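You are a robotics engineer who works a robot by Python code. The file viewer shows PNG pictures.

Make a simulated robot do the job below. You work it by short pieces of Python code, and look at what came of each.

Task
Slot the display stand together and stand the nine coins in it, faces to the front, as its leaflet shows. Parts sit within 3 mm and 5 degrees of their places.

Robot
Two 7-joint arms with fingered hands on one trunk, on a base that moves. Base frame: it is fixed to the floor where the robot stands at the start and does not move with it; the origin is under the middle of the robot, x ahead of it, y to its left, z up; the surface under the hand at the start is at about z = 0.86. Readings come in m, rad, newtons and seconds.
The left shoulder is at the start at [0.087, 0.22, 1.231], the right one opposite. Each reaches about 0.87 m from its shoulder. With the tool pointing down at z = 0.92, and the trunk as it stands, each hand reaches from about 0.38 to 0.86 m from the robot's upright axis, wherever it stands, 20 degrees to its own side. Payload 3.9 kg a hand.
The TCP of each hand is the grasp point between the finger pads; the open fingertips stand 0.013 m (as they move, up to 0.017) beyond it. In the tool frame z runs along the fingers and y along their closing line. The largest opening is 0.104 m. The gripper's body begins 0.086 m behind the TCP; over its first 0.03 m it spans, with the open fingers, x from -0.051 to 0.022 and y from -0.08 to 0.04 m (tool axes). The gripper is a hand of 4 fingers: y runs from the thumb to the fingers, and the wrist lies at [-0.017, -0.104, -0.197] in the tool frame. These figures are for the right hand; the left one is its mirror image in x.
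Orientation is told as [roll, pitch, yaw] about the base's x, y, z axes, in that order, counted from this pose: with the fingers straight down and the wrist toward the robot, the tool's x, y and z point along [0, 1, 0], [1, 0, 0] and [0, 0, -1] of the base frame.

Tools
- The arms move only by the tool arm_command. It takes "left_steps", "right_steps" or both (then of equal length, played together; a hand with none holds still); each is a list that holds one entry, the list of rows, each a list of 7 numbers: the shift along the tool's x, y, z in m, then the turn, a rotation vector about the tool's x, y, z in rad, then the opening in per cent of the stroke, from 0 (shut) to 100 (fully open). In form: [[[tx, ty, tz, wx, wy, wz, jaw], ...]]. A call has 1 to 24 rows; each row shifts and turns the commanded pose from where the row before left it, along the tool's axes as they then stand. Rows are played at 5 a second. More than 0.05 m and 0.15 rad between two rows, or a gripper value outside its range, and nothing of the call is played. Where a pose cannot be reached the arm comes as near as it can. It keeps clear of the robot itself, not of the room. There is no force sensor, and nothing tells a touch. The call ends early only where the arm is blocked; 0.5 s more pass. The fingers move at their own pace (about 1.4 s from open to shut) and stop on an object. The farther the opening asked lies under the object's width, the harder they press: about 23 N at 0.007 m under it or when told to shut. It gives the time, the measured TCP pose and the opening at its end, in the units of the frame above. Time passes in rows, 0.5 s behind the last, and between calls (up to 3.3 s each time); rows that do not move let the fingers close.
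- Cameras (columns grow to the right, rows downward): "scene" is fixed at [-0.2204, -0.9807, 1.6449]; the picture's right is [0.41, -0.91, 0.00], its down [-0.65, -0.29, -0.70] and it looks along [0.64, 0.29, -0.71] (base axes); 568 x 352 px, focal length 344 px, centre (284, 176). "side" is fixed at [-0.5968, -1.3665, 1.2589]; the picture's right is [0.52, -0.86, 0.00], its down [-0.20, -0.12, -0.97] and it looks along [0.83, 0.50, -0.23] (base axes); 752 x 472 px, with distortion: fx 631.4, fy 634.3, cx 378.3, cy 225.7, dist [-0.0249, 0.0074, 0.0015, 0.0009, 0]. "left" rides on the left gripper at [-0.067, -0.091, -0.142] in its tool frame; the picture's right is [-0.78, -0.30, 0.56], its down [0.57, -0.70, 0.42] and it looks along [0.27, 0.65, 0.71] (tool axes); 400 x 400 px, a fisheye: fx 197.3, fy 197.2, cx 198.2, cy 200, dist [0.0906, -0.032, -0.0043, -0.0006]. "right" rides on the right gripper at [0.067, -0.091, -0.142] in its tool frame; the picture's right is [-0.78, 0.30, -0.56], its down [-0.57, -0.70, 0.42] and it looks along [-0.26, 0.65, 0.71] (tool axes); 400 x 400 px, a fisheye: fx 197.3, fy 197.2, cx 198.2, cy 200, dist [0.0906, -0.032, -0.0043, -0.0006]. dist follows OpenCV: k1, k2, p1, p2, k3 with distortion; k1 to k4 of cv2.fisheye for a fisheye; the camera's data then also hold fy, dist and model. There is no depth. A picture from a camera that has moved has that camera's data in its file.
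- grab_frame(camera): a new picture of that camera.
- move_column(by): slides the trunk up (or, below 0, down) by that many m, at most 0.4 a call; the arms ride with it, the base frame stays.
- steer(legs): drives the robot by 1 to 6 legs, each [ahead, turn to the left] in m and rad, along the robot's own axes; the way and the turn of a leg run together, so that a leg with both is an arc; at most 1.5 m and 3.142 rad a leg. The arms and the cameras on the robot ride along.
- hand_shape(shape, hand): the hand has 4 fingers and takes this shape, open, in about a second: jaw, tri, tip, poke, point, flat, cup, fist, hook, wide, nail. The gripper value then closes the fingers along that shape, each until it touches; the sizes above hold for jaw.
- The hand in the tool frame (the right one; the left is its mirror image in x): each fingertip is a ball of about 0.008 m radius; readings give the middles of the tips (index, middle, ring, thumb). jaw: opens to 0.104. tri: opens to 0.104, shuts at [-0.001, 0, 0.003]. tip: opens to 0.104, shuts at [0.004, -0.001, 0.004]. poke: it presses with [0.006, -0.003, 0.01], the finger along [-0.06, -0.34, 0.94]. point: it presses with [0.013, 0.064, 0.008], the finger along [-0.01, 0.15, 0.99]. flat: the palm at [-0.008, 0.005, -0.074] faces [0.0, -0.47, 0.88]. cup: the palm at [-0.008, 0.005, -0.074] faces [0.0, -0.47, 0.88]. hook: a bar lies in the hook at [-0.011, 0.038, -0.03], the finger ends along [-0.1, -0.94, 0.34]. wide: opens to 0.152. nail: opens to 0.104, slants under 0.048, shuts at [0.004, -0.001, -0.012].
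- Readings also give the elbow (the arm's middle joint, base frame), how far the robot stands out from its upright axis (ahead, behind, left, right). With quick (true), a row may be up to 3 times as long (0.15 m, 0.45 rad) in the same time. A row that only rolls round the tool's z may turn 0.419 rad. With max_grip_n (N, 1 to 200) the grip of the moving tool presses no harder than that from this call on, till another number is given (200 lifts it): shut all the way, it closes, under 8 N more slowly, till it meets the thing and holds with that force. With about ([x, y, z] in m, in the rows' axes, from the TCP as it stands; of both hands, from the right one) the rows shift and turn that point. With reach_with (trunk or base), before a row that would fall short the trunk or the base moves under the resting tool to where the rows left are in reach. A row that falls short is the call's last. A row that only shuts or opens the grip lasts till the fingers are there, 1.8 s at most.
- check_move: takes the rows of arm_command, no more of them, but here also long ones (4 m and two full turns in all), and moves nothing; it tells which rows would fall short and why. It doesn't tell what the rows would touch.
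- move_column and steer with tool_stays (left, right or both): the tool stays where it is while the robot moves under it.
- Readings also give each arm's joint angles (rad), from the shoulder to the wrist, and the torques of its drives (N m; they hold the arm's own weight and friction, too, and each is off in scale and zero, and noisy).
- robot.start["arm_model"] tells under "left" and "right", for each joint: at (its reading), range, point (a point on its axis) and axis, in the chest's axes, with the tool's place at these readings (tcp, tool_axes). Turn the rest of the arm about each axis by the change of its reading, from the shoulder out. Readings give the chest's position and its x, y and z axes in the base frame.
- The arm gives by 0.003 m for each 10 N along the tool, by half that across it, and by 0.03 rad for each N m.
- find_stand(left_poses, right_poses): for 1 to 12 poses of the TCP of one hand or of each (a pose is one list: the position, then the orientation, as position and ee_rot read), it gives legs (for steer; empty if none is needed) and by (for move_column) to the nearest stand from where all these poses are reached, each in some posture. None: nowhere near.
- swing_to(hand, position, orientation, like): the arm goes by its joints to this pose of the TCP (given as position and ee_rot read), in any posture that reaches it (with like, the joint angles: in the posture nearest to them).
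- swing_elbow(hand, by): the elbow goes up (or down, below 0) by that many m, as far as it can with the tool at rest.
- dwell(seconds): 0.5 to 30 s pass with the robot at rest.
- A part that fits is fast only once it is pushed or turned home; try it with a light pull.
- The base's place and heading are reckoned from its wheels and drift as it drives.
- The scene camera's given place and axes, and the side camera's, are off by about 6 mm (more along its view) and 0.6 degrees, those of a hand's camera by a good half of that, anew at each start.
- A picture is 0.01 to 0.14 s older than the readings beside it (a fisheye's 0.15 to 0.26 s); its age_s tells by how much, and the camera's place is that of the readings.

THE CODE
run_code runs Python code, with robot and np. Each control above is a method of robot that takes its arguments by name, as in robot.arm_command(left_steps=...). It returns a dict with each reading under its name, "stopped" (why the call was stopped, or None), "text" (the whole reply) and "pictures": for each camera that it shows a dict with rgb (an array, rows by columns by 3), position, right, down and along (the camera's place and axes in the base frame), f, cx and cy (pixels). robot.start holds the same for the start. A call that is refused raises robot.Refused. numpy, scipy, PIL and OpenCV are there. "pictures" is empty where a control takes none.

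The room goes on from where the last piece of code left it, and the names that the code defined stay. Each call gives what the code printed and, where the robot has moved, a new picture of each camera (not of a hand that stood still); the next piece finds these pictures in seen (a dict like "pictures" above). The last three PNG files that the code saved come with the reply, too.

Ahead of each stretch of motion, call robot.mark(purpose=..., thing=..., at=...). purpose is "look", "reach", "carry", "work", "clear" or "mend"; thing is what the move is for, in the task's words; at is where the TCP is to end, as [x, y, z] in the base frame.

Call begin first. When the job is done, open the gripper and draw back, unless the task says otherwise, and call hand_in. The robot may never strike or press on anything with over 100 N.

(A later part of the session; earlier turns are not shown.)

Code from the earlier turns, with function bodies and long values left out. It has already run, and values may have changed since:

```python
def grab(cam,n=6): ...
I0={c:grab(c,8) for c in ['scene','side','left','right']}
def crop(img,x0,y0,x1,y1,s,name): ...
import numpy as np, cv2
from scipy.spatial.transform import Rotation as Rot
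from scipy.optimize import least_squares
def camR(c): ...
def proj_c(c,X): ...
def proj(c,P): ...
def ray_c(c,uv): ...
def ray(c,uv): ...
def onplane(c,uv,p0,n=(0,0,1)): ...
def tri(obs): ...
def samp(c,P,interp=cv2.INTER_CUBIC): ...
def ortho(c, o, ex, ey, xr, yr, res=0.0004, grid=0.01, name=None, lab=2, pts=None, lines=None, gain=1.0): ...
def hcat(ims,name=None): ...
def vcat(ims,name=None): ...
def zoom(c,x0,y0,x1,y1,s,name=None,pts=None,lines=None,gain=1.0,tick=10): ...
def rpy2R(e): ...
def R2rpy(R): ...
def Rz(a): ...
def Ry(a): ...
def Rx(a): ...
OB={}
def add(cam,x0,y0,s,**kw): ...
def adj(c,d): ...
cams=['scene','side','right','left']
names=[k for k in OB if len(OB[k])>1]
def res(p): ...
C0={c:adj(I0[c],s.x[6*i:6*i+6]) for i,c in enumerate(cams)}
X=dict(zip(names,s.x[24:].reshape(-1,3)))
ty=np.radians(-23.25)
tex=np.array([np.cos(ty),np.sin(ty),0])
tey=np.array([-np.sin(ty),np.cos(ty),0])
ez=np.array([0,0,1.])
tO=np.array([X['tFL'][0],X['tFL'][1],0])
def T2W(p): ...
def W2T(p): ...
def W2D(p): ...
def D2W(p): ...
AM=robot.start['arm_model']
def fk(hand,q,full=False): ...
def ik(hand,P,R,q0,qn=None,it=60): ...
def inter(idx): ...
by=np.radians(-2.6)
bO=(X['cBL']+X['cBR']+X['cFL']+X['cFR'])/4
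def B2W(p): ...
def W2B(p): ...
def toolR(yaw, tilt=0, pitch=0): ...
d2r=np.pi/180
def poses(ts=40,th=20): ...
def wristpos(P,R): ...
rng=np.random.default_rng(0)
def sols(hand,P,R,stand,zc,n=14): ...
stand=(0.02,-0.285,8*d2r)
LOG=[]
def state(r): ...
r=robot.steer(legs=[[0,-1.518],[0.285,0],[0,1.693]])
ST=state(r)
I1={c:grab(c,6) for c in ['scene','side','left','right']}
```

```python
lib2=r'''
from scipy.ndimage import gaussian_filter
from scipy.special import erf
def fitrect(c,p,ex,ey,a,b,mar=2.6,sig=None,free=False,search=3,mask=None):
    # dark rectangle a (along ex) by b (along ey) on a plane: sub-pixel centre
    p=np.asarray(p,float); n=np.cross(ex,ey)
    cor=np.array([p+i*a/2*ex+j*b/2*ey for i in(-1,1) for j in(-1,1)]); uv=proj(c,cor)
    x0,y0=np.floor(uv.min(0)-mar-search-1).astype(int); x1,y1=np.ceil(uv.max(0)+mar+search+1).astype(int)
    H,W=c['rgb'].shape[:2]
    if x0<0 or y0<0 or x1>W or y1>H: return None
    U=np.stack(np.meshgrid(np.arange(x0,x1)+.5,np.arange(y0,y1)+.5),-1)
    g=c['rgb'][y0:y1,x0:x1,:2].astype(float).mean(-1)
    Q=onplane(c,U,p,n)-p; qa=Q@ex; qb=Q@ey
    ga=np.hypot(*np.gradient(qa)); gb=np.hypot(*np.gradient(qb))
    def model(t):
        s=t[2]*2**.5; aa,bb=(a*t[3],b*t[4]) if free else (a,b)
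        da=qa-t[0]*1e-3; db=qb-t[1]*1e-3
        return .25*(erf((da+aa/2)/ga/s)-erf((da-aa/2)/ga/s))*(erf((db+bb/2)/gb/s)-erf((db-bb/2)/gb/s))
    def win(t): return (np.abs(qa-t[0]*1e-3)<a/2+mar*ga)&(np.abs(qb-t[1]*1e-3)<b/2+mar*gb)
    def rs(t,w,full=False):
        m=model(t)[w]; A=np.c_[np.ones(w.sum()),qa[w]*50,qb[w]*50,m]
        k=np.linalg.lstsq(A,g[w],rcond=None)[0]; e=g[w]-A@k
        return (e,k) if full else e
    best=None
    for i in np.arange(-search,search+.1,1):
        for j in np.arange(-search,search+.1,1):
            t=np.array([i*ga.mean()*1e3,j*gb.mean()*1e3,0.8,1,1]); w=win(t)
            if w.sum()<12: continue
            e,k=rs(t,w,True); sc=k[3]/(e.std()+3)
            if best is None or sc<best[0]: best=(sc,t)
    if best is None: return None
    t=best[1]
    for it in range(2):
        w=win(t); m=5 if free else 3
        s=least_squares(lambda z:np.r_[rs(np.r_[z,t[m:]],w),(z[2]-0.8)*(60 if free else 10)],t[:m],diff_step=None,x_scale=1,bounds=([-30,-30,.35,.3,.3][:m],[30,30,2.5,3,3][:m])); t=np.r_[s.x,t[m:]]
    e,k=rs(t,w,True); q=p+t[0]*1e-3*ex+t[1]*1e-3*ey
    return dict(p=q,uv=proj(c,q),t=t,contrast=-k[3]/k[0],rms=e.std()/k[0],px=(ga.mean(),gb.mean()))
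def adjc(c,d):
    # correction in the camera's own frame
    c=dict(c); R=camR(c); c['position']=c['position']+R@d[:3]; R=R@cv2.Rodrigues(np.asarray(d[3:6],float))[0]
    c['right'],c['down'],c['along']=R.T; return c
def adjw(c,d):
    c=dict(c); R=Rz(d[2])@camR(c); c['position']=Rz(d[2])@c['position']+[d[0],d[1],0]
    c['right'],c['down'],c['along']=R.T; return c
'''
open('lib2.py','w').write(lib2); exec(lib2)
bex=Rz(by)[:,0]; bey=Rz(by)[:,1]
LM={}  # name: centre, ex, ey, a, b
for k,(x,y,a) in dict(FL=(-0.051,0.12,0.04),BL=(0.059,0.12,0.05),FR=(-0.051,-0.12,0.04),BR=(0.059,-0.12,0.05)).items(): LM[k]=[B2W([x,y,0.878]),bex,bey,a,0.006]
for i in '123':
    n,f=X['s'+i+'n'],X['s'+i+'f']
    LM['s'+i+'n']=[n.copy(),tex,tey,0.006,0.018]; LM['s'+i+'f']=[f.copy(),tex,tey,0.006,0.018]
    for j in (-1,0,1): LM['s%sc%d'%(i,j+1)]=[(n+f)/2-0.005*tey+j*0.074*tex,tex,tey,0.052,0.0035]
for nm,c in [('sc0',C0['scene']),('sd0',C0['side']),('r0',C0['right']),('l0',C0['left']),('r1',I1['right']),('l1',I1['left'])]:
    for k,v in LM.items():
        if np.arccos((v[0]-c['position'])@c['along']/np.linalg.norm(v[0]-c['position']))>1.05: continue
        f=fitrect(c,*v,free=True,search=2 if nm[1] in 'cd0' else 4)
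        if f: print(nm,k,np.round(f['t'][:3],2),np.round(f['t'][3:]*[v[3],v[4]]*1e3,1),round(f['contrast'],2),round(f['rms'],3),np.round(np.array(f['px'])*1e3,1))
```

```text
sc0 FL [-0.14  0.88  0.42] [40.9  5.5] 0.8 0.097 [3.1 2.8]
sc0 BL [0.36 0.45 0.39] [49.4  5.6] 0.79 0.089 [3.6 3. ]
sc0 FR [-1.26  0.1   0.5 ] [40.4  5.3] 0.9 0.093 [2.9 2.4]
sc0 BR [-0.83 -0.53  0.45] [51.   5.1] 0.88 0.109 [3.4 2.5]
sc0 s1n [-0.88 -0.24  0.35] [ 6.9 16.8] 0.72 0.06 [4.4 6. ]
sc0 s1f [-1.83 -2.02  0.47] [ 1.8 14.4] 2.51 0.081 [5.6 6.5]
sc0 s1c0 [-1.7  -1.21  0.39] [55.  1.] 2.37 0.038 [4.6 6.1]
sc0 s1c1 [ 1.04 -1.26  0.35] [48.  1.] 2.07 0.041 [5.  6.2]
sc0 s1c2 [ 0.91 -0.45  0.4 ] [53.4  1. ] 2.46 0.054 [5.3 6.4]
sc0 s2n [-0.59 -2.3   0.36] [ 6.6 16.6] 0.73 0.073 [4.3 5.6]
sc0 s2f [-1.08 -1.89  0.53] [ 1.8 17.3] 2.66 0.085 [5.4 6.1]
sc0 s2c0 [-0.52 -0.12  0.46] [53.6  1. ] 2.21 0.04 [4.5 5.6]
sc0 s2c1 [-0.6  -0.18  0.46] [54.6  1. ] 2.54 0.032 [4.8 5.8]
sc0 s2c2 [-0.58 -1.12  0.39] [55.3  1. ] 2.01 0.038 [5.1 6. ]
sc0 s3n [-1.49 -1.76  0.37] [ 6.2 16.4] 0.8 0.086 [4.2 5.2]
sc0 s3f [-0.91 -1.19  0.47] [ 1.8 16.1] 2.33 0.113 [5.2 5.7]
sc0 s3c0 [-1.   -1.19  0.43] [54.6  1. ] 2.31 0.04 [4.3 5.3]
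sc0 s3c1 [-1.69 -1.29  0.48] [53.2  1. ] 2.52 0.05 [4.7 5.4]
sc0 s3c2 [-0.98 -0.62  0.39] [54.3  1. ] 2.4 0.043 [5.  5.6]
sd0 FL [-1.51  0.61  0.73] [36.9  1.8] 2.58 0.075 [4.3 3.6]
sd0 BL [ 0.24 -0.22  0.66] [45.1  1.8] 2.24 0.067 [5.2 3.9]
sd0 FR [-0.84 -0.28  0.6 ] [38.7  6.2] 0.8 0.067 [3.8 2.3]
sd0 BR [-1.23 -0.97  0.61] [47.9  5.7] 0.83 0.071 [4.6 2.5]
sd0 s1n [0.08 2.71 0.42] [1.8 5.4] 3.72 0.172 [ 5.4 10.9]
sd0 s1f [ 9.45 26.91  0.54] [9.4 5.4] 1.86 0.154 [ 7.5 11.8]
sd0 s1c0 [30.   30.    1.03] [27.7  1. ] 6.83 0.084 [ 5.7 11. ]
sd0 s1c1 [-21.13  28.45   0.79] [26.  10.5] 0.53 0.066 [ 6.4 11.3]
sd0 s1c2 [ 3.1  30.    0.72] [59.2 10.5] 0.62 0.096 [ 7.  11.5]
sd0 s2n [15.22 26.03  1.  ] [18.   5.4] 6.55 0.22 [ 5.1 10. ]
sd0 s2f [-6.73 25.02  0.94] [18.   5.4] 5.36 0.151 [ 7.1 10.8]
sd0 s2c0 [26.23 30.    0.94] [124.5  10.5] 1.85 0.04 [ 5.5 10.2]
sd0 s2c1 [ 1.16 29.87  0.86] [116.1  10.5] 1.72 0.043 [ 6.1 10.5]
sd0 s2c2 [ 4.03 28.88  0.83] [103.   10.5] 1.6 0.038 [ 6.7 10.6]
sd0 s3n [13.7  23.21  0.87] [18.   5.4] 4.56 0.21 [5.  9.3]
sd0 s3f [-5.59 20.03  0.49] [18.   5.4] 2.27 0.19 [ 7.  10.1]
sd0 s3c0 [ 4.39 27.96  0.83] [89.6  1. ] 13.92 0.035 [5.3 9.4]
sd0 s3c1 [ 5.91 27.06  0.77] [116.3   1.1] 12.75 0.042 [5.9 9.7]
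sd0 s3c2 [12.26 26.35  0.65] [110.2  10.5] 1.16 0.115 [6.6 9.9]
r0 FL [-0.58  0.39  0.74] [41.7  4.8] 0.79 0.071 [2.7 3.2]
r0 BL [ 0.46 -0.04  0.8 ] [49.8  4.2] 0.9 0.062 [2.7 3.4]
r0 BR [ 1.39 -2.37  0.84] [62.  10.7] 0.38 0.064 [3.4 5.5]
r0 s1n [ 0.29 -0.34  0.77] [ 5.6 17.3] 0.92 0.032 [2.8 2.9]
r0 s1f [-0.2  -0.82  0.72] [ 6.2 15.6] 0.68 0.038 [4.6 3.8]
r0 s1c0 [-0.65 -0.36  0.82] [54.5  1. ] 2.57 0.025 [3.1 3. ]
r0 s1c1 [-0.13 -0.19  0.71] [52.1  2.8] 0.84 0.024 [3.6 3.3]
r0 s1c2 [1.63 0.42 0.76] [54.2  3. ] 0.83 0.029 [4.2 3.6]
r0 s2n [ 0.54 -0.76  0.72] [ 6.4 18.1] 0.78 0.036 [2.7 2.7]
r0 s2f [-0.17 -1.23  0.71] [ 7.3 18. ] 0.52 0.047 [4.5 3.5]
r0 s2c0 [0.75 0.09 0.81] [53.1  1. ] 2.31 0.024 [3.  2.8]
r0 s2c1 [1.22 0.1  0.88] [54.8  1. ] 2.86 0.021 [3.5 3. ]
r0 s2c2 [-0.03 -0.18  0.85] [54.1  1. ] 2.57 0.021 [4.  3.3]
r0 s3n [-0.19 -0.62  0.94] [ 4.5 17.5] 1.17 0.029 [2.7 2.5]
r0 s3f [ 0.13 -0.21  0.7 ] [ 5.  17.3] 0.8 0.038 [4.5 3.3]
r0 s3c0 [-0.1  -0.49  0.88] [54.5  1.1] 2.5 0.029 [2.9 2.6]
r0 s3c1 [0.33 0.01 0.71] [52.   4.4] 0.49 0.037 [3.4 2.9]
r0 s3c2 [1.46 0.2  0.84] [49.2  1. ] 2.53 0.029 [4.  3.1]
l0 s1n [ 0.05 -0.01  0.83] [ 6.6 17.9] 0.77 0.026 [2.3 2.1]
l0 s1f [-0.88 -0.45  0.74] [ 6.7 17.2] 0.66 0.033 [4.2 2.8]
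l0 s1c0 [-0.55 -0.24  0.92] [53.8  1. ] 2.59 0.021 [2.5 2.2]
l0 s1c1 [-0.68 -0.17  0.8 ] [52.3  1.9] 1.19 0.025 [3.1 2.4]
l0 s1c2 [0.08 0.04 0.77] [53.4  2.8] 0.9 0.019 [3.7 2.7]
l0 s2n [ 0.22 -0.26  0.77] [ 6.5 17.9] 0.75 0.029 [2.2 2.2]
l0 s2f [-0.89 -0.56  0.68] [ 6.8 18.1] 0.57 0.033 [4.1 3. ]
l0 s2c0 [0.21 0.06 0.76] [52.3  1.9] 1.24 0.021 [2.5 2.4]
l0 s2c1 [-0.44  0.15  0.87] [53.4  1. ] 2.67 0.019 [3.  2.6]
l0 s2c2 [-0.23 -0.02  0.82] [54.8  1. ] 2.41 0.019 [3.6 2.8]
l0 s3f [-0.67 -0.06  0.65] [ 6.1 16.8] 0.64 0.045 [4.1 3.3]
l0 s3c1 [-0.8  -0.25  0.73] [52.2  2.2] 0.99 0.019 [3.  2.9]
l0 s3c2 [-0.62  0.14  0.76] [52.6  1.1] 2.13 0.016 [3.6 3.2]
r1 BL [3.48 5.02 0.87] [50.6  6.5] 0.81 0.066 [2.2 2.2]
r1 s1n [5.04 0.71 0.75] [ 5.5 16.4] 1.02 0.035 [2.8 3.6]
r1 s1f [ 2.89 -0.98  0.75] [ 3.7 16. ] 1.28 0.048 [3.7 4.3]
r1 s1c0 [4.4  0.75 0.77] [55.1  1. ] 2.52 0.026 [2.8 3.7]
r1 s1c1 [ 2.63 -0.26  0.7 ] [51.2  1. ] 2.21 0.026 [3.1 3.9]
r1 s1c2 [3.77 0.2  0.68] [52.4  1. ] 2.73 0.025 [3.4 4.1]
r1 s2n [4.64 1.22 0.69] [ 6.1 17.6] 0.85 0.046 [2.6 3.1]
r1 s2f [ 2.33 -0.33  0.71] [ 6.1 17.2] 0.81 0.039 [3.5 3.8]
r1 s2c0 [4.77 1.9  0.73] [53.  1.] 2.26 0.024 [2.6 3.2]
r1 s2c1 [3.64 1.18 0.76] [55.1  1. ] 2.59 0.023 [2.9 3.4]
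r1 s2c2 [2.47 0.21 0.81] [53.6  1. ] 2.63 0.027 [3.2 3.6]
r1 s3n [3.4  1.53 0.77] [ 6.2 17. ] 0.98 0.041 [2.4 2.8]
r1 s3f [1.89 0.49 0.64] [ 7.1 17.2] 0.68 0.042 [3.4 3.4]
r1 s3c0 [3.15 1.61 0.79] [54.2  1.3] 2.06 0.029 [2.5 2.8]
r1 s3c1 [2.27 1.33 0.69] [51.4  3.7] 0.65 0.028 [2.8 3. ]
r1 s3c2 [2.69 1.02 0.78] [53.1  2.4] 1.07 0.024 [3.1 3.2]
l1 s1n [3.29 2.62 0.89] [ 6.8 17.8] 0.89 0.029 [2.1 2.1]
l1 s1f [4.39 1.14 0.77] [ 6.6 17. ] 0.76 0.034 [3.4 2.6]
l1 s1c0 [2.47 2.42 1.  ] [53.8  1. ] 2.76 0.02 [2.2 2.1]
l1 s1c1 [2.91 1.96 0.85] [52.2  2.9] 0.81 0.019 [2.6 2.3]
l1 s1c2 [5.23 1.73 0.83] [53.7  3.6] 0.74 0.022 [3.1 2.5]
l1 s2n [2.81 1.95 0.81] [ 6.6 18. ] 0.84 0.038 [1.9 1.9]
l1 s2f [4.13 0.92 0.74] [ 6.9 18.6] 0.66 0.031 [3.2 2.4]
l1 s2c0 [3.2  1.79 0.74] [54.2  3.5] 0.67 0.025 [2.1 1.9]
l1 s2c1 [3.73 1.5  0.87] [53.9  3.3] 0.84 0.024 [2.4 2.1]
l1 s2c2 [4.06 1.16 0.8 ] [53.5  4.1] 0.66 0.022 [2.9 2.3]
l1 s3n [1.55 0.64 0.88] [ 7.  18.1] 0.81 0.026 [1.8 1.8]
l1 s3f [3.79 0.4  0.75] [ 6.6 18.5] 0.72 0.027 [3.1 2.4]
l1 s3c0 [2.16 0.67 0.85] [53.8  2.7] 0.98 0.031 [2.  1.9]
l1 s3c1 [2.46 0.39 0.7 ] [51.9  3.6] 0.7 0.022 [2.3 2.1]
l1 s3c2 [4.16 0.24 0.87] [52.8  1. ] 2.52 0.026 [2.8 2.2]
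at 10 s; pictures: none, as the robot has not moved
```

```python
lib3=r'''
from scipy.sparse import lil_matrix
class BA:
    def __init__(s): s.p={}; s.prior={}; s.pics={}; s.obs=[]; s.fn={}
    def var(s,k,v,sig=None):
        s.p[k]=np.array(v,float).ravel()
        if sig is not None: s.prior[k]=(s.p[k].copy(),np.ones(len(s.p[k]))*sig)
    def addpic(s,n,c,cam,epoch=1):
        s.pics[n]=(c,cam,epoch)
        if cam in('left','right'): s.var('n_'+n,np.zeros(6),np.array([PN]*3+[RN]*3))
    def cam(s,n,p=None,own=True):
        p=p or s.p; c,cam,ep=s.pics[n]
        c=adjc(c,p[cam])
        if cam in('left','right') and own: c=adjc(c,p['n_'+n])
        if ep==0: c=adjw(c,p['odo'])
        return c
    def pt(s,k,p=None):
        p=p or s.p
        return s.fn[k][0](p) if k in s.fn else p['x_'+k]
    def deps(s,k): return list(s.fn[k][1]) if k in s.fn else ['x_'+k]
    def solve(s,verbose=True):
        keys=list(s.p); off={}; n=0
        for k in keys: off[k]=n; n+=len(s.p[k])
        unp=lambda x:{k:x[off[k]:off[k]+len(s.p[k])] for k in keys}
        by={}
        for o in s.obs: by.setdefault(o[0],[]).append(o)
        G=[(pn,[o[1] for o in L],np.array([o[2] for o in L]),np.array([o[3] for o in L])) for pn,L in by.items()]
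        def blk(g,p): 
            pn,ks,uv,Wm=g; return np.einsum('nij,nj->ni',Wm,proj(s.cam(pn,p),np.array([s.pt(k,p) for k in ks]))-uv).ravel()
        D=[]
        for g in G:
            c,cam,ep=s.pics[g[0]]; d={cam}|({'n_'+g[0]} if cam in('left','right') else set())|({'odo'} if ep==0 else set())
            for k in g[1]: d|=set(s.deps(k))
            D.append(d)
        x=np.concatenate([s.p[k] for k in keys])
        for it in range(6):
            H=np.eye(n)*1e-2; b=np.zeros(n); p=unp(x); tot=0;cnt=0
            for g,d in zip(G,D):
                r=blk(g,p); idx=np.concatenate([np.arange(off[k],off[k]+len(s.p[k])) for k in d]); J=np.zeros((len(r),len(idx)))
                for j,i in enumerate(idx):
                    x[i]+=1e-6; J[:,j]=(blk(g,p)-r)/1e-6; x[i]-=1e-6
                w=1/(1+(r/2.5)**2) if it>1 else np.ones(len(r))
                H[np.ix_(idx,idx)]+=J.T@(J*w[:,None]); b[idx]+=J.T@(w*r); tot+=(w*r*r).sum(); cnt+=len(r)
            for k,(m,sg) in s.prior.items():
                i=np.arange(off[k],off[k]+len(m)); H[i,i]+=1/sg**2; b[i]+=(x[i]-m)/sg**2
            x-=np.linalg.solve(H,b)
        s.p={k:v.copy() for k,v in unp(x).items()}; sd=np.sqrt(np.diag(np.linalg.inv(H))); s.sd=unp(sd)
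        s.rms={g[0]:round(float(np.sqrt(np.mean(blk(g,s.p)**2))),2) for g in G}
        if verbose: print('chi',round((tot/cnt)**.5,2),s.rms)
    def show(s,*ks):
        for k in ks: print(k,np.round(s.p[k]*1e3,1),'+-',np.round(s.sd[k]*1e3,1))
    def click(s,pn,k,uv,sig=0.4): s.obs.append((pn,k,np.array(uv,float),np.eye(2)/sig))
    def rect(s,pn,ks,search=2,maxpx=0.0047,verbose=True,maxang=1.08):
        c=s.cam(pn); out=[]
        s.obs=[o for o in s.obs if not(o[0]==pn and o[1] in ks)]
        for k in ks:
            p=s.pt(k); ex,ey,a,b=s.fn[k][2](s.p); d=p-c['position']
            if np.arccos(d@c['along']/np.linalg.norm(d))>maxang: continue
            f=fitrect(c,p,ex,ey,a,b,search=search)
            if f is None: continue
            if max(f['px'])>maxpx*(1.5 if s.pics[pn][1] in('scene','side') else 1) or f['contrast']<0.4 or f['contrast']>1.3 or f['rms']>0.13 or f['t'][2]>1.25:
                out.append('%s:x'%k); continue
            u=proj(c,p+ex*0.002)-proj(c,p); u/=np.linalg.norm(u); v=np.array([-u[1],u[0]])
            sa,sb=(0.4,0.13) if a>0.03 else (0.15,0.15)
            s.obs.append((pn,k,f['uv'],np.array([u/sa,v/sb]))); out.append('%s(%.1f,%.1f)'%(k,f['t'][0],f['t'][1]))
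        if verbose: print(pn,' '.join(out))
PN=0.0005; RN=0.0012
'''
open('lib3.py','w').write(lib3); exec(lib3)
ba=BA()
for c in cams: ba.var(c,np.zeros(6),np.array([.005,.005,.007,.007,.007,.007])*(1 if c in('scene','side') else .55))
ba.var('odo',[0.002,0.003,0],[.01,.01,.02])
for n,c,cam,ep in [('scene',I0['scene'],'scene',0),('side',I0['side'],'side',0),('r0',I0['right'],'right',0),('l0',I0['left'],'left',0),('r1',I1['right'],'right',1),('l1',I1['left'],'left',1)]: ba.addpic(n,c,cam,ep)
ba.var('base',[bO[0]+.002,bO[1]+.003,0.878,by]); ba.var('span',[0.24],0.002); ba.var('slotx',[0.110],0.002); ba.var('shz',[0.8807]); ba.var('shd',[0.005,0.074],0.002)
def basept(p,x,y,z=0): b=p['base']; return b[:3]+Rz(b[3])@np.array([x,y,z])
def mkslot(k,back,sy):
    ba.fn[k]=(lambda p:basept(p,-0.051+back*p['slotx'][0],sy*p['span'][0]/2),['base','span','slotx'],lambda p:(Rz(p['base'][3])[:,0],Rz(p['base'][3])[:,1],0.0505 if back else 0.0405,0.0055))
mkslot('FL',0,1);mkslot('BL',1,1);mkslot('FR',0,-1);mkslot('BR',1,-1)
def shpt(p,i,x,y): b=p['sh'+i]; return np.array([b[0],b[1],p['shz'][0]])+Rz(b[2])@np.array([x,y,0])
def mksh(i):
    ax=lambda p:(Rz(p['sh'+i][2])[:,0],Rz(p['sh'+i][2])[:,1])
    for k,sx in(('n',-1),('f',1)): ba.fn['s'+i+k]=(lambda p,sx=sx:shpt(p,i,sx*p['span'][0]/2,0),['sh'+i,'shz','span'],lambda p:ax(p)+(0.0065,0.018))
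    for j in(-1,0,1): ba.fn['s%sc%d'%(i,j+1)]=(lambda p,j=j:shpt(p,i,j*p['shd'][1],-p['shd'][0]),['sh'+i,'shz','shd'],lambda p:ax(p)+(0.053,0.0033))
for i in '123':
    m_=(X['s'+i+'n']+X['s'+i+'f'])/2; ba.var('sh'+i,[m_[0]+.002,m_[1]+.003,ty]); mksh(i)
SH={i:['s'+i+k for k in('n','f','c0','c1','c2')] for i in '123'}; SLOTS=['FL','BL','FR','BR']
pn={'scene':'scene','side':'side','right':'r0','left':'l0'}
for k in names:
    if k[:2] in SLOTS or k[0]=='s' and k[1] in '123': continue
    ba.var('x_'+k,X[k]+[.002,.003,0])
    for c,uv in OB[k].items(): ba.click(pn[c],k,uv,0.5 if k[:2]!='st' else 0.9)
for i in '123': ba.click('side','s'+i+'n',OB['s'+i+'n']['side'])
# seed with the first adjustment
for c in cams:
    R=camR(I0[c]); ba.p[c]=np.r_[R.T@(C0[c]['position']-I0[c]['position']),cv2.Rodrigues(R.T@camR(C0[c]))[0].ravel()]
ALL=SLOTS+SH['1']+SH['2']+SH['3']
ba.rect('scene',ALL); ba.rect('side',SLOTS); ba.rect('r0',ALL); ba.rect('l0',ALL); ba.rect('r1',['BL']+ALL[4:],search=3); ba.rect('l1',ALL[4:],search=3)
ba.solve(); ba.show('scene','side','right','left','odo','base','span','slotx','shz','shd','sh1','sh2','sh3')
```

```text
scene FL(-0.2,0.9) BL(0.4,0.5) FR(-1.3,0.1) BR(-0.9,-0.5) s1n(-1.4,-0.3) s1f(-1.1,-1.2) s1c0(-1.1,-1.3) s1c1(-0.9,-1.3) s1c2(1.1,-0.5) s2n(-1.0,-2.1) s2f(-0.5,-1.3) s2c0(-0.7,-0.2) s2c1(-0.3,-0.2) s2c2(-1.5,-1.2) s3n(-1.6,-1.6) s3f(-0.9,-1.4) s3c0(-1.1,-1.3) s3c1(-2.0,-1.4) s3c2(-1.2,-0.7)
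side FL(-0.9,0.6) BL(0.0,-0.2) FR(-0.9,-0.3) BR(-0.6,-1.0)
r0 FL(-0.8,0.4) BL(0.4,-0.0) BR:x s1n(-0.2,-0.3) s1f(0.3,-0.6) s1c0(-0.8,-0.4) s1c1(-0.1,-0.2) s1c2(1.4,0.4) s2n(0.0,-0.7) s2f(0.3,-1.4) s2c0(0.6,0.1) s2c1(1.1,0.1) s2c2(-0.0,-0.2) s3n(-0.2,-0.3) s3f(0.1,-0.5) s3c0(-0.1,-0.5) s3c1(0.3,-0.0) s3c2(1.2,0.2)
l0 s1n(-0.5,-0.0) s1f(-0.4,-0.4) s1c0(-0.6,-0.2) s1c1(-0.7,-0.2) s1c2(-0.0,0.1) s2n(-0.3,-0.2) s2f(-0.4,-0.6) s2c0(0.2,0.1) s2c1(-0.5,0.2) s2c2(-0.4,0.0) s3f(-0.7,-0.3) s3c1(-0.8,-0.2) s3c2(-0.7,0.2)
r1 BL(2.3,-1.4) s1n(4.6,-1.1) s1f(5.7,-2.2) s1c0(4.9,-1.1) s1c1(4.0,-1.9) s1c2(5.6,-1.2) s2n(4.4,-1.3) s2f(5.1,-2.3) s2c0(5.3,-0.6) s2c1(4.8,-1.1) s2c2(4.3,-1.8) s3n(3.7,-1.3) s3f(4.3,-2.3) s3c0(3.9,-1.5) s3c1(3.7,-1.5) s3c2(4.6,-1.6)
l1 s1n(0.7,-0.5) s1f(1.3,-1.7) s1c0(0.0,-0.6) s1c1(0.2,-1.0) s1c2(1.8,-1.2) s2n(0.4,-0.7) s2f(1.1,-1.5) s2c0(0.8,-0.8) s2c1(1.0,-1.0) s2c2(0.9,-1.3) s3n(-0.3,-1.3) s3f(0.3,-2.0) s3c0(-0.0,-1.6) s3c1(-0.0,-1.7) s3c2(1.0,-1.8)
chi 0.44 {'scene': 0.45, 'side': 0.37, 'r0': 0.62, 'l0': 0.35, 'r1': 0.45, 'l1': 0.44}
scene [-4.5 -2.5  3.2  3.7  5.5  6.2] +- [2.8 2.5 3.4 1.5 2.2 2. ]
side [ 0.4  2.4  0.9 -0.6  1.8  2.8] +- [3.2 2.8 4.8 1.6 2.2 1.7]
right [ 3.4  0.3 -2.8  2.1 -1.4 -1.7] +- [1.9 1.9 2.3 2.1 2.  1.9]
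left [ 0.6  1.6  3.3  0.6  0.5 -2.3] +- [2.1 2.  2.6 2.1 2.4 2.2]
odo [ 4.5  3.6 -3.5] +- [1.1 1.4 1.5]
base [ 315.9 -860.2  878.4  -53.4] +- [2.4 2.1 2.6 3.1]
span [240.7] +- [0.9]
slotx [110.7] +- [0.8]
shz [880.5] +- [2.7]
shd [ 4.8 74.2] +- [0.1 0.3]
sh1 [ 730.8 -289.1 -409.7] +- [2.8 2.4 2.8]
sh2 [ 696.  -353.7 -410.1] +- [2.7 2.3 2.7]
sh3 [ 669.7 -414.3 -408.2] +- [2.6 2.2 2.6]
at 10 s; pictures: none, as the robot has not moved
```

```python
lib4=r'''
def rlog(R): return Rot.from_matrix(R).as_rotvec()
def rexp(w): return Rot.from_rotvec(w).as_matrix()
def rd(hand='right',s=None):
    s=s or ST; return np.array(s[hand+'_position']),rpy2R(s[hand+'_ee_rot'])
def blend(a,b,t): return (a[0]+(b[0]-a[0])*t, a[1]@rexp(rlog(a[1].T@b[1])*t), a[2]+(b[2]-a[2])*t)
def path(start,wps,v=0.045,w=0.14,vend=0.008,vstart=0.015,acc=0.012,n=None,rad=0.04):
    # wps: (P,R,jaw[,speed limit of the leg that ends here[,corner radius]]); corners are rounded
    K=[start]+[tuple(x[:3]) for x in wps]; lim=[x[3] if len(x)>3 and x[3] else v for x in wps]
    rr=[x[4] if len(x)>4 else rad for x in wps]
    ln=lambda a,b:max(np.linalg.norm(b[0]-a[0]),np.linalg.norm(rlog(a[1].T@b[1]))*v/w,1e-6)
    L=[ln(K[i],K[i+1]) for i in range(len(wps))]; D=[K[0]]; V=[lim[0]]
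    for i in range(len(wps)):
        t0=0 if i==0 else min(rr[i-1]/L[i],.45); t1=1 if i==len(wps)-1 else 1-min(rr[i]/L[i],.45)
        for t in np.linspace(t0,t1,40)[1:]: D.append(blend(K[i],K[i+1],t)); V.append(lim[i])
        if i<len(wps)-1:
            a=blend(K[i],K[i+1],t1); b=blend(K[i+1],K[i+2],min(rr[i]/L[i+1],.45))
            for t in np.linspace(0,1,14)[1:]: D.append(blend(blend(a,K[i+1],t),blend(K[i+1],b,t),t)); V.append(max(lim[i],lim[i+1]))
    ds=np.array([ln(D[i],D[i+1]) for i in range(len(D)-1)]); V=np.array(V,float); V[0]=min(V[0],vstart); V[-1]=min(V[-1],vend)
    for i in range(len(ds)): V[i+1]=min(V[i+1],np.sqrt(V[i]**2+2*acc*ds[i]))
    for i in range(len(ds))[::-1]: V[i]=min(V[i],np.sqrt(V[i+1]**2+2*acc*ds[i]))
    T=np.r_[0,np.cumsum(ds/((V[1:]+V[:-1])/2))]; n=n or max(1,int(np.ceil(T[-1]-1e-6))); out=[]
    for t in np.linspace(0,T[-1],n+1)[1:]:
        i=min(np.searchsorted(T,t)-1,len(ds)-1); out.append(blend(D[i],D[i+1],min(1,(t-T[i])/(T[i+1]-T[i]))))
    return out
def torows(start,ps):
    rows=[]; a=start
    for b in ps:
        rows.append([float(x) for x in np.r_[a[1].T@(b[0]-a[0]),rlog(a[1].T@b[1]),np.clip(b[2],0,100)]]); a=b
    return rows
def note(r,show=True):
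    global ST
    ST=state(r); LOG.append(ST)
    if r['stopped']: print('STOPPED',r['stopped'],'\n',r['text'])
    if show:
        for h in show if isinstance(show,(list,tuple)) else ['right']:
            P,R=rd(h); print(h,'t',ST['time'],'pos',P,'rpy',ST[h+'_ee_rot'],'w',ST[h+'_width'],'| off mm',np.round((P-CMD[h][0])*1e3,1),'mrad',np.round(rlog(R@CMD[h][1].T)*1e3,1))
            print('   q',ST[h+'_joint angles'],'elbow',ST[h+'_elbow'],'chest',ST['chest position'][2],'tau',ST[h+'_joint torques'])
            print('   tips',ST[h+'_fingertips'])
def play(right=None,left=None,show=True,**kw):
    n=max(len(right or []),len(left or [])); k=-(-n//24); m=-(-n//k)
    for i in range(0,n,m):
        a={}
        for h,ps in(('right',right),('left',left)):
            if ps: a[h+'_steps']=[torows(CMD[h],ps[i:i+m])]
        r=robot.arm_command(**a,**kw)
        for h,ps in(('right',right),('left',left)):
            if ps: CMD[h]=ps[i:i+m][-1]
        note(r,(show and [h for h,ps in(('right',right),('left',left)) if ps]) if (i+m>=n or r['stopped']) else False)
        if r['stopped']: raise RuntimeError('stopped: '+str(r['stopped']))
    return r
def check(ps,hand='right'):
    if len(ps)>24: ps=[ps[i] for i in np.round(np.linspace(0,len(ps)-1,24)).astype(int)]
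    r=robot.check_move(**{hand+'_steps':[torows(CMD[hand],ps)]}); print(hand,len(ps),'rows:',r['text'][:700]); return r
def go(wps,hand='right',kw={},**a): return play(**{hand:path(CMD[hand],wps,**a)},**kw)
def grip(j,n=1,hand='right',**kw):
    return play(**{hand:[(CMD[hand][0],CMD[hand][1],j)]*n},**kw)
'''
open('lib4.py','w').write(lib4); exec(lib4)
CMD={}
for h in('right','left'):
    CMD[h]=(rd(h)[0],toolR(0.1535),100.)
def upd_tray():
    global ty,tex,tey,tO,by,bO,bex,bey
    ty=np.mean([ba.p['sh'+i][2] for i in '123']); tex=Rz(ty)[:,0]; tey=Rz(ty)[:,1]
    tO=np.r_[ba.p['sh1'][:2],0]-0.176*tex+0.118*tey
    by=ba.p['base'][3]; bO=np.r_[ba.p['base'][:2],0]; bex=Rz(by)[:,0]; bey=Rz(by)[:,1]
upd_tray()
for k in ['A0','A1','B0','B1','st1','st2','tFL']: print(k,W2T(ba.pt(k)))
RgS=toolR(ty+np.pi/2,40*d2r); PgA=T2W([0.235,-0.0185,0.925])
pre=PgA-0.085*RgS[:,2]
pr=path(CMD['right'],[(pre-0.06*RgS[:,2]+[0,0,0.02],RgS,30),(pre,RgS,24)],rad=0.08)
pl=path(CMD['left'],[(np.array([0.44,0.06,1.11]),toolR(-30*d2r),100)],n=len(pr))
check(pr); check(pl,'left')
for a,b in zip(pr,pl): print(a[0],b[0],round(np.linalg.norm(a[0]-b[0]),3))
```

```text
A0 [ 0.2991 -0.0151  1.0779]
A1 [ 0.3116 -0.019   1.0797]
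B0 [ 0.2989 -0.0614  1.0777]
B1 [ 0.3122 -0.0639  1.0793]
st1 [ 0.056  -0.0279  0.9179]
st2 [ 0.3259 -0.1872  0.9192]
tFL [-0.0002  0.0001  0.8658]
right 16 rows: right hand would fall short: row 12, 13 (row 12: the arm would meet the other arm; short by 0.011 m and 0.017 rad; the last pose is in reach with the trunk moved by 0.1 m; with reach_with the robot looks for a place from which the rows are in reach)
right fingertips at the last pose, as now bent (base frame): [[0.791, -0.141, 0.981], [0.808, -0.148, 0.995], [0.822, -0.154, 1.013], [0.751, -0.254, 0.99]]
left 16 rows: every row is in reach
left fingertips at the last pose, as now bent (base frame): [[0.485, 0.02, 1.107], [0.497, 0.039, 1.106], [0.509, 0.06, 1.11], [0.388, 0.09, 1.109]]
[ 0.5218 -0.6416  1.1842] [ 0.5531 -0.2095  1.1166] 0.438
[ 0.5349 -0.6141  1.1765] [ 0.5479 -0.197   1.1163] 0.422
[ 0.5522 -0.5776  1.1662] [ 0.5411 -0.1809  1.1159] 0.4
[ 0.5704 -0.5393  1.1555] [ 0.533  -0.1615  1.1154] 0.382
[ 0.5886 -0.501   1.1448] [ 0.5236 -0.1392  1.1149] 0.369
[ 0.6068 -0.4627  1.134 ] [ 0.514  -0.1163  1.1143] 0.359
[ 0.625  -0.4244  1.1233] [ 0.5044 -0.0934  1.1137] 0.352
[ 0.6432 -0.3861  1.1126] [ 0.4948 -0.0705  1.1132] 0.349
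[ 0.6614 -0.3477  1.1019] [ 0.4852 -0.0476  1.1126] 0.348
[ 0.6795 -0.3094  1.0911] [ 0.4756 -0.0247  1.1121] 0.351
[ 0.6977 -0.2711  1.0804] [ 0.4662 -0.0025  1.1115] 0.356
[ 0.7163 -0.2332  1.0689] [0.4581 0.0168 1.1111] 0.362
[ 0.7374 -0.2002  1.0506] [0.4515 0.0326 1.1107] 0.374
[ 0.7567 -0.1919  1.0231] [0.4463 0.0451 1.1104] 0.4
[ 0.7681 -0.1969  1.0017] [0.4425 0.0539 1.1101] 0.425
[ 0.7744 -0.1996  0.9901] [0.44 0.06 1.11] 0.44
at 10 s; pictures: scene, side
```

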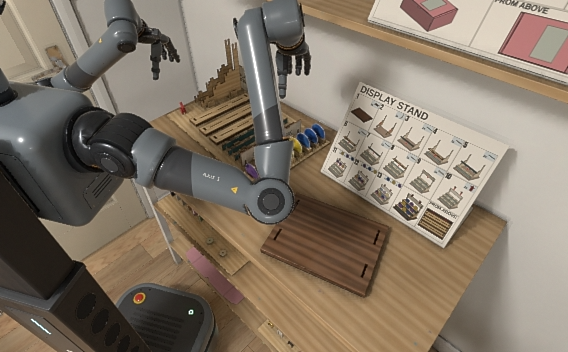

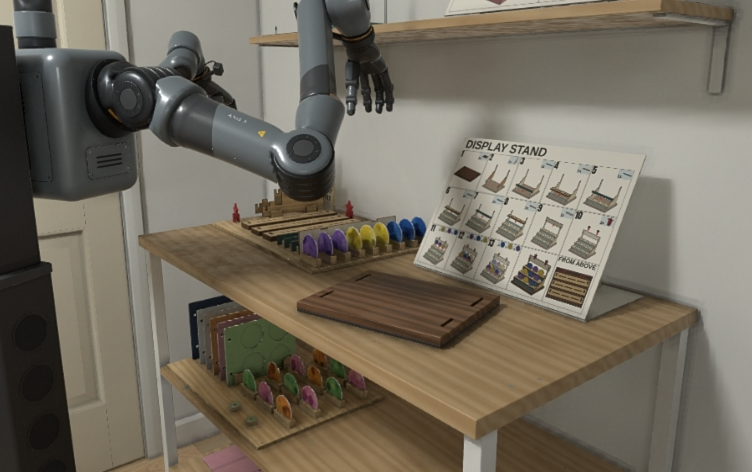

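```python
r=robot.check_move(right_steps=[torows(CMD['right'],pr)],left_steps=[torows(CMD['left'],pl)]); print(r['text'])
if 'short' not in r['text']:
    robot.mark(purpose='reach',thing='side panel',at=list(pre))
    play(right=pr,left=pl)
```

```text
every row is in reach
left fingertips at the last pose, as now bent (base frame): [[0.485, 0.02, 1.107], [0.497, 0.039, 1.106], [0.509, 0.06, 1.11], [0.388, 0.09, 1.109]]
right fingertips at the last pose, as now bent (base frame): [[0.791, -0.141, 0.981], [0.808, -0.148, 0.995], [0.822, -0.154, 1.013], [0.751, -0.254, 0.99]]
right t 13.5 pos [ 0.7746 -0.1981  0.9902] rpy [-0.695, 0.001, 1.159] w 0.0234 | off mm [0.2 1.5 0.1] mrad [ 0.3  3.3 -2.5]
   q [1.086, 0.539, -1.07, 1.36, 0.522, -0.88, -0.038] elbow [0.4077, -0.5215, 1.1289] chest 1.2222 tau [24.8, 3.58, 11.55, 2.7, -1.21, 0.52, 0.21]
   tips [[0.0075, 0.019, 0.0041], [-0.0109, 0.0196, 0.0044], [-0.0316, 0.0199, -0.0004], [0.0002, -0.02, 0.0028]]
left t 13.5 pos [0.44   0.0595 1.11  ] rpy [-0.004, -0.003, -0.52] w 0.1035 | off mm [ 0.  -0.5  0. ] mrad [-5.  -0.6  3.6]
   q [0.22, 0.986, 0.25, 2.344, 1.375, -1.649, 0.079] elbow [0.1002, 0.2033, 1.0812] chest 1.2222 tau [12.15, 7.33, 7.85, 0.81, -0.56, 0.88, 0.25]
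   tips [[-0.0121, 0.0592, 0.003], [0.0112, 0.0604, 0.0033], [0.0357, 0.0604, 0.0], [0.0006, -0.0602, 0.0009]]
at 13 s; pictures: scene, right, left, side
```

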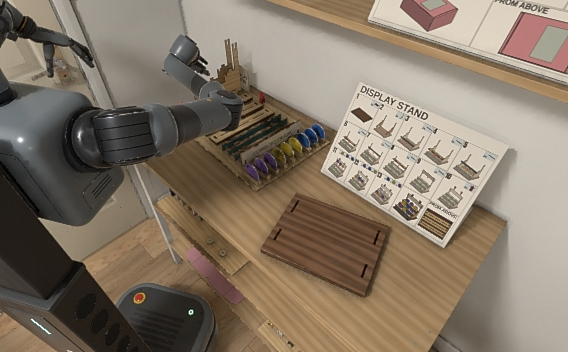

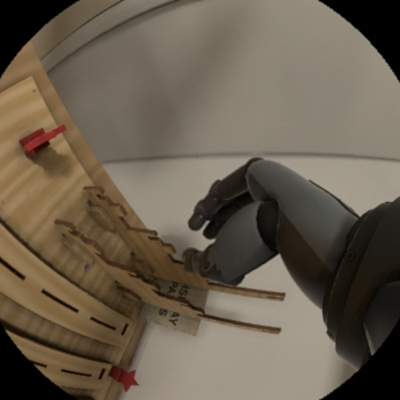

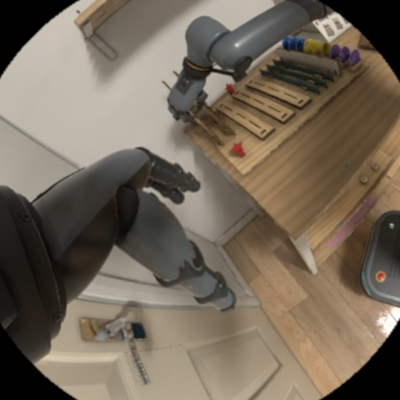

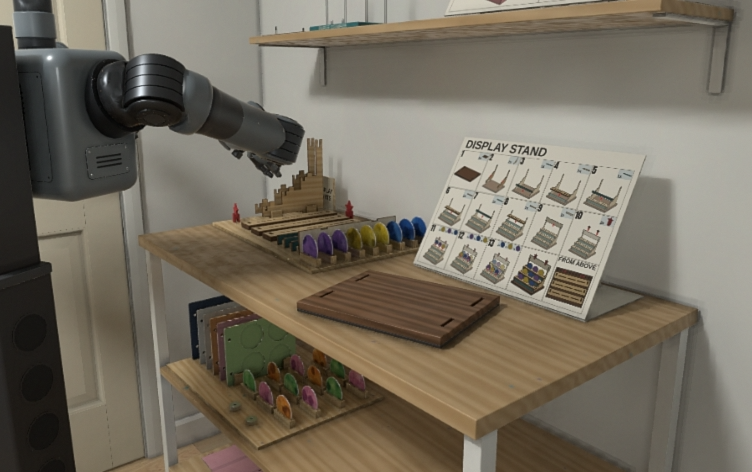

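```python
I2={c:grab(c,6) for c in ['scene','side','left','right']}
print(seen['right']['position'],I2['right']['position'])
ba.addpic('r2',I2['right'],'right'); ba.addpic('l2',I2['left'],'left')
ba.rect('r2',SH['1']+SH['2'],search=3,maxang=1.15); ba.rect('l2',SH['1']+SH['2']+SH['3'],search=2)
ba.solve(); ba.show('right','left','base','shz','span'); upd_tray()
c=ba.cam('r2')
P,R=rd(); tips=P+np.array(ST['right_fingertips'])@R.T
zoom(c,40,150,300,350,6,'a.png',pts=list(tips)+[ba.pt(k) for k in['A0','A1','B0','B1']],gain=1.3)
ims=[ortho(c,T2W([0,y,0]),tex,ez,(0.10,0.33),(0.855,1.09),res=0.0003,gain=1.3) for y in (-0.0205,-0.0655)]
hcat(ims,'b.png')
hcat([zoom(ba.cam('l2'),150,50,260,170,7,gain=1.5),zoom(dict(ba.cam('side'),rgb=I2['side']['rgb']),220,120,340,230,7,gain=1.5)],'c.png')
```

```text
[ 0.607  -0.2238  1.0554] [ 0.607  -0.2238  1.0554]
r2 s1f(2.1,4.6) s1c1(0.9,4.1) s1c2(1.5,4.2) s2f(1.9,3.8) s2c2(1.5,3.5)
l2 s1n(-1.6,-0.5) s1f:x s1c0(-2.1,-0.6) s1c1:x s1c2:x s2n(-1.4,-0.9) s2f:x s2c0(-0.9,-0.2) s2c1:x s2c2:x s3n(-1.5,-0.5) s3f:x s3c0(-1.8,-0.7) s3c1:x s3c2:x
chi 0.43 {'scene': 0.46, 'side': 0.36, 'r0': 0.63, 'l0': 0.37, 'r1': 0.46, 'l1': 0.41, 'r2': 0.34, 'l2': 0.42}
right [ 1.5 -0.1 -4.9  2.5 -1.7 -1.7] +- [1.5 1.1 1.7 1.8 1.7 1.5]
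left [-1.4  3.7  2.5  0.2 -0.1 -2.4] +- [1.2 1.2 2.  1.8 2.2 1.9]
base [ 314.5 -858.4  878.3  -52.6] +- [1.8 1.4 1.7 2.8]
shz [880.7] +- [1.7]
span [241.] +- [0.5]
at 13 s; pictures: a.png, b.png, c.png
```

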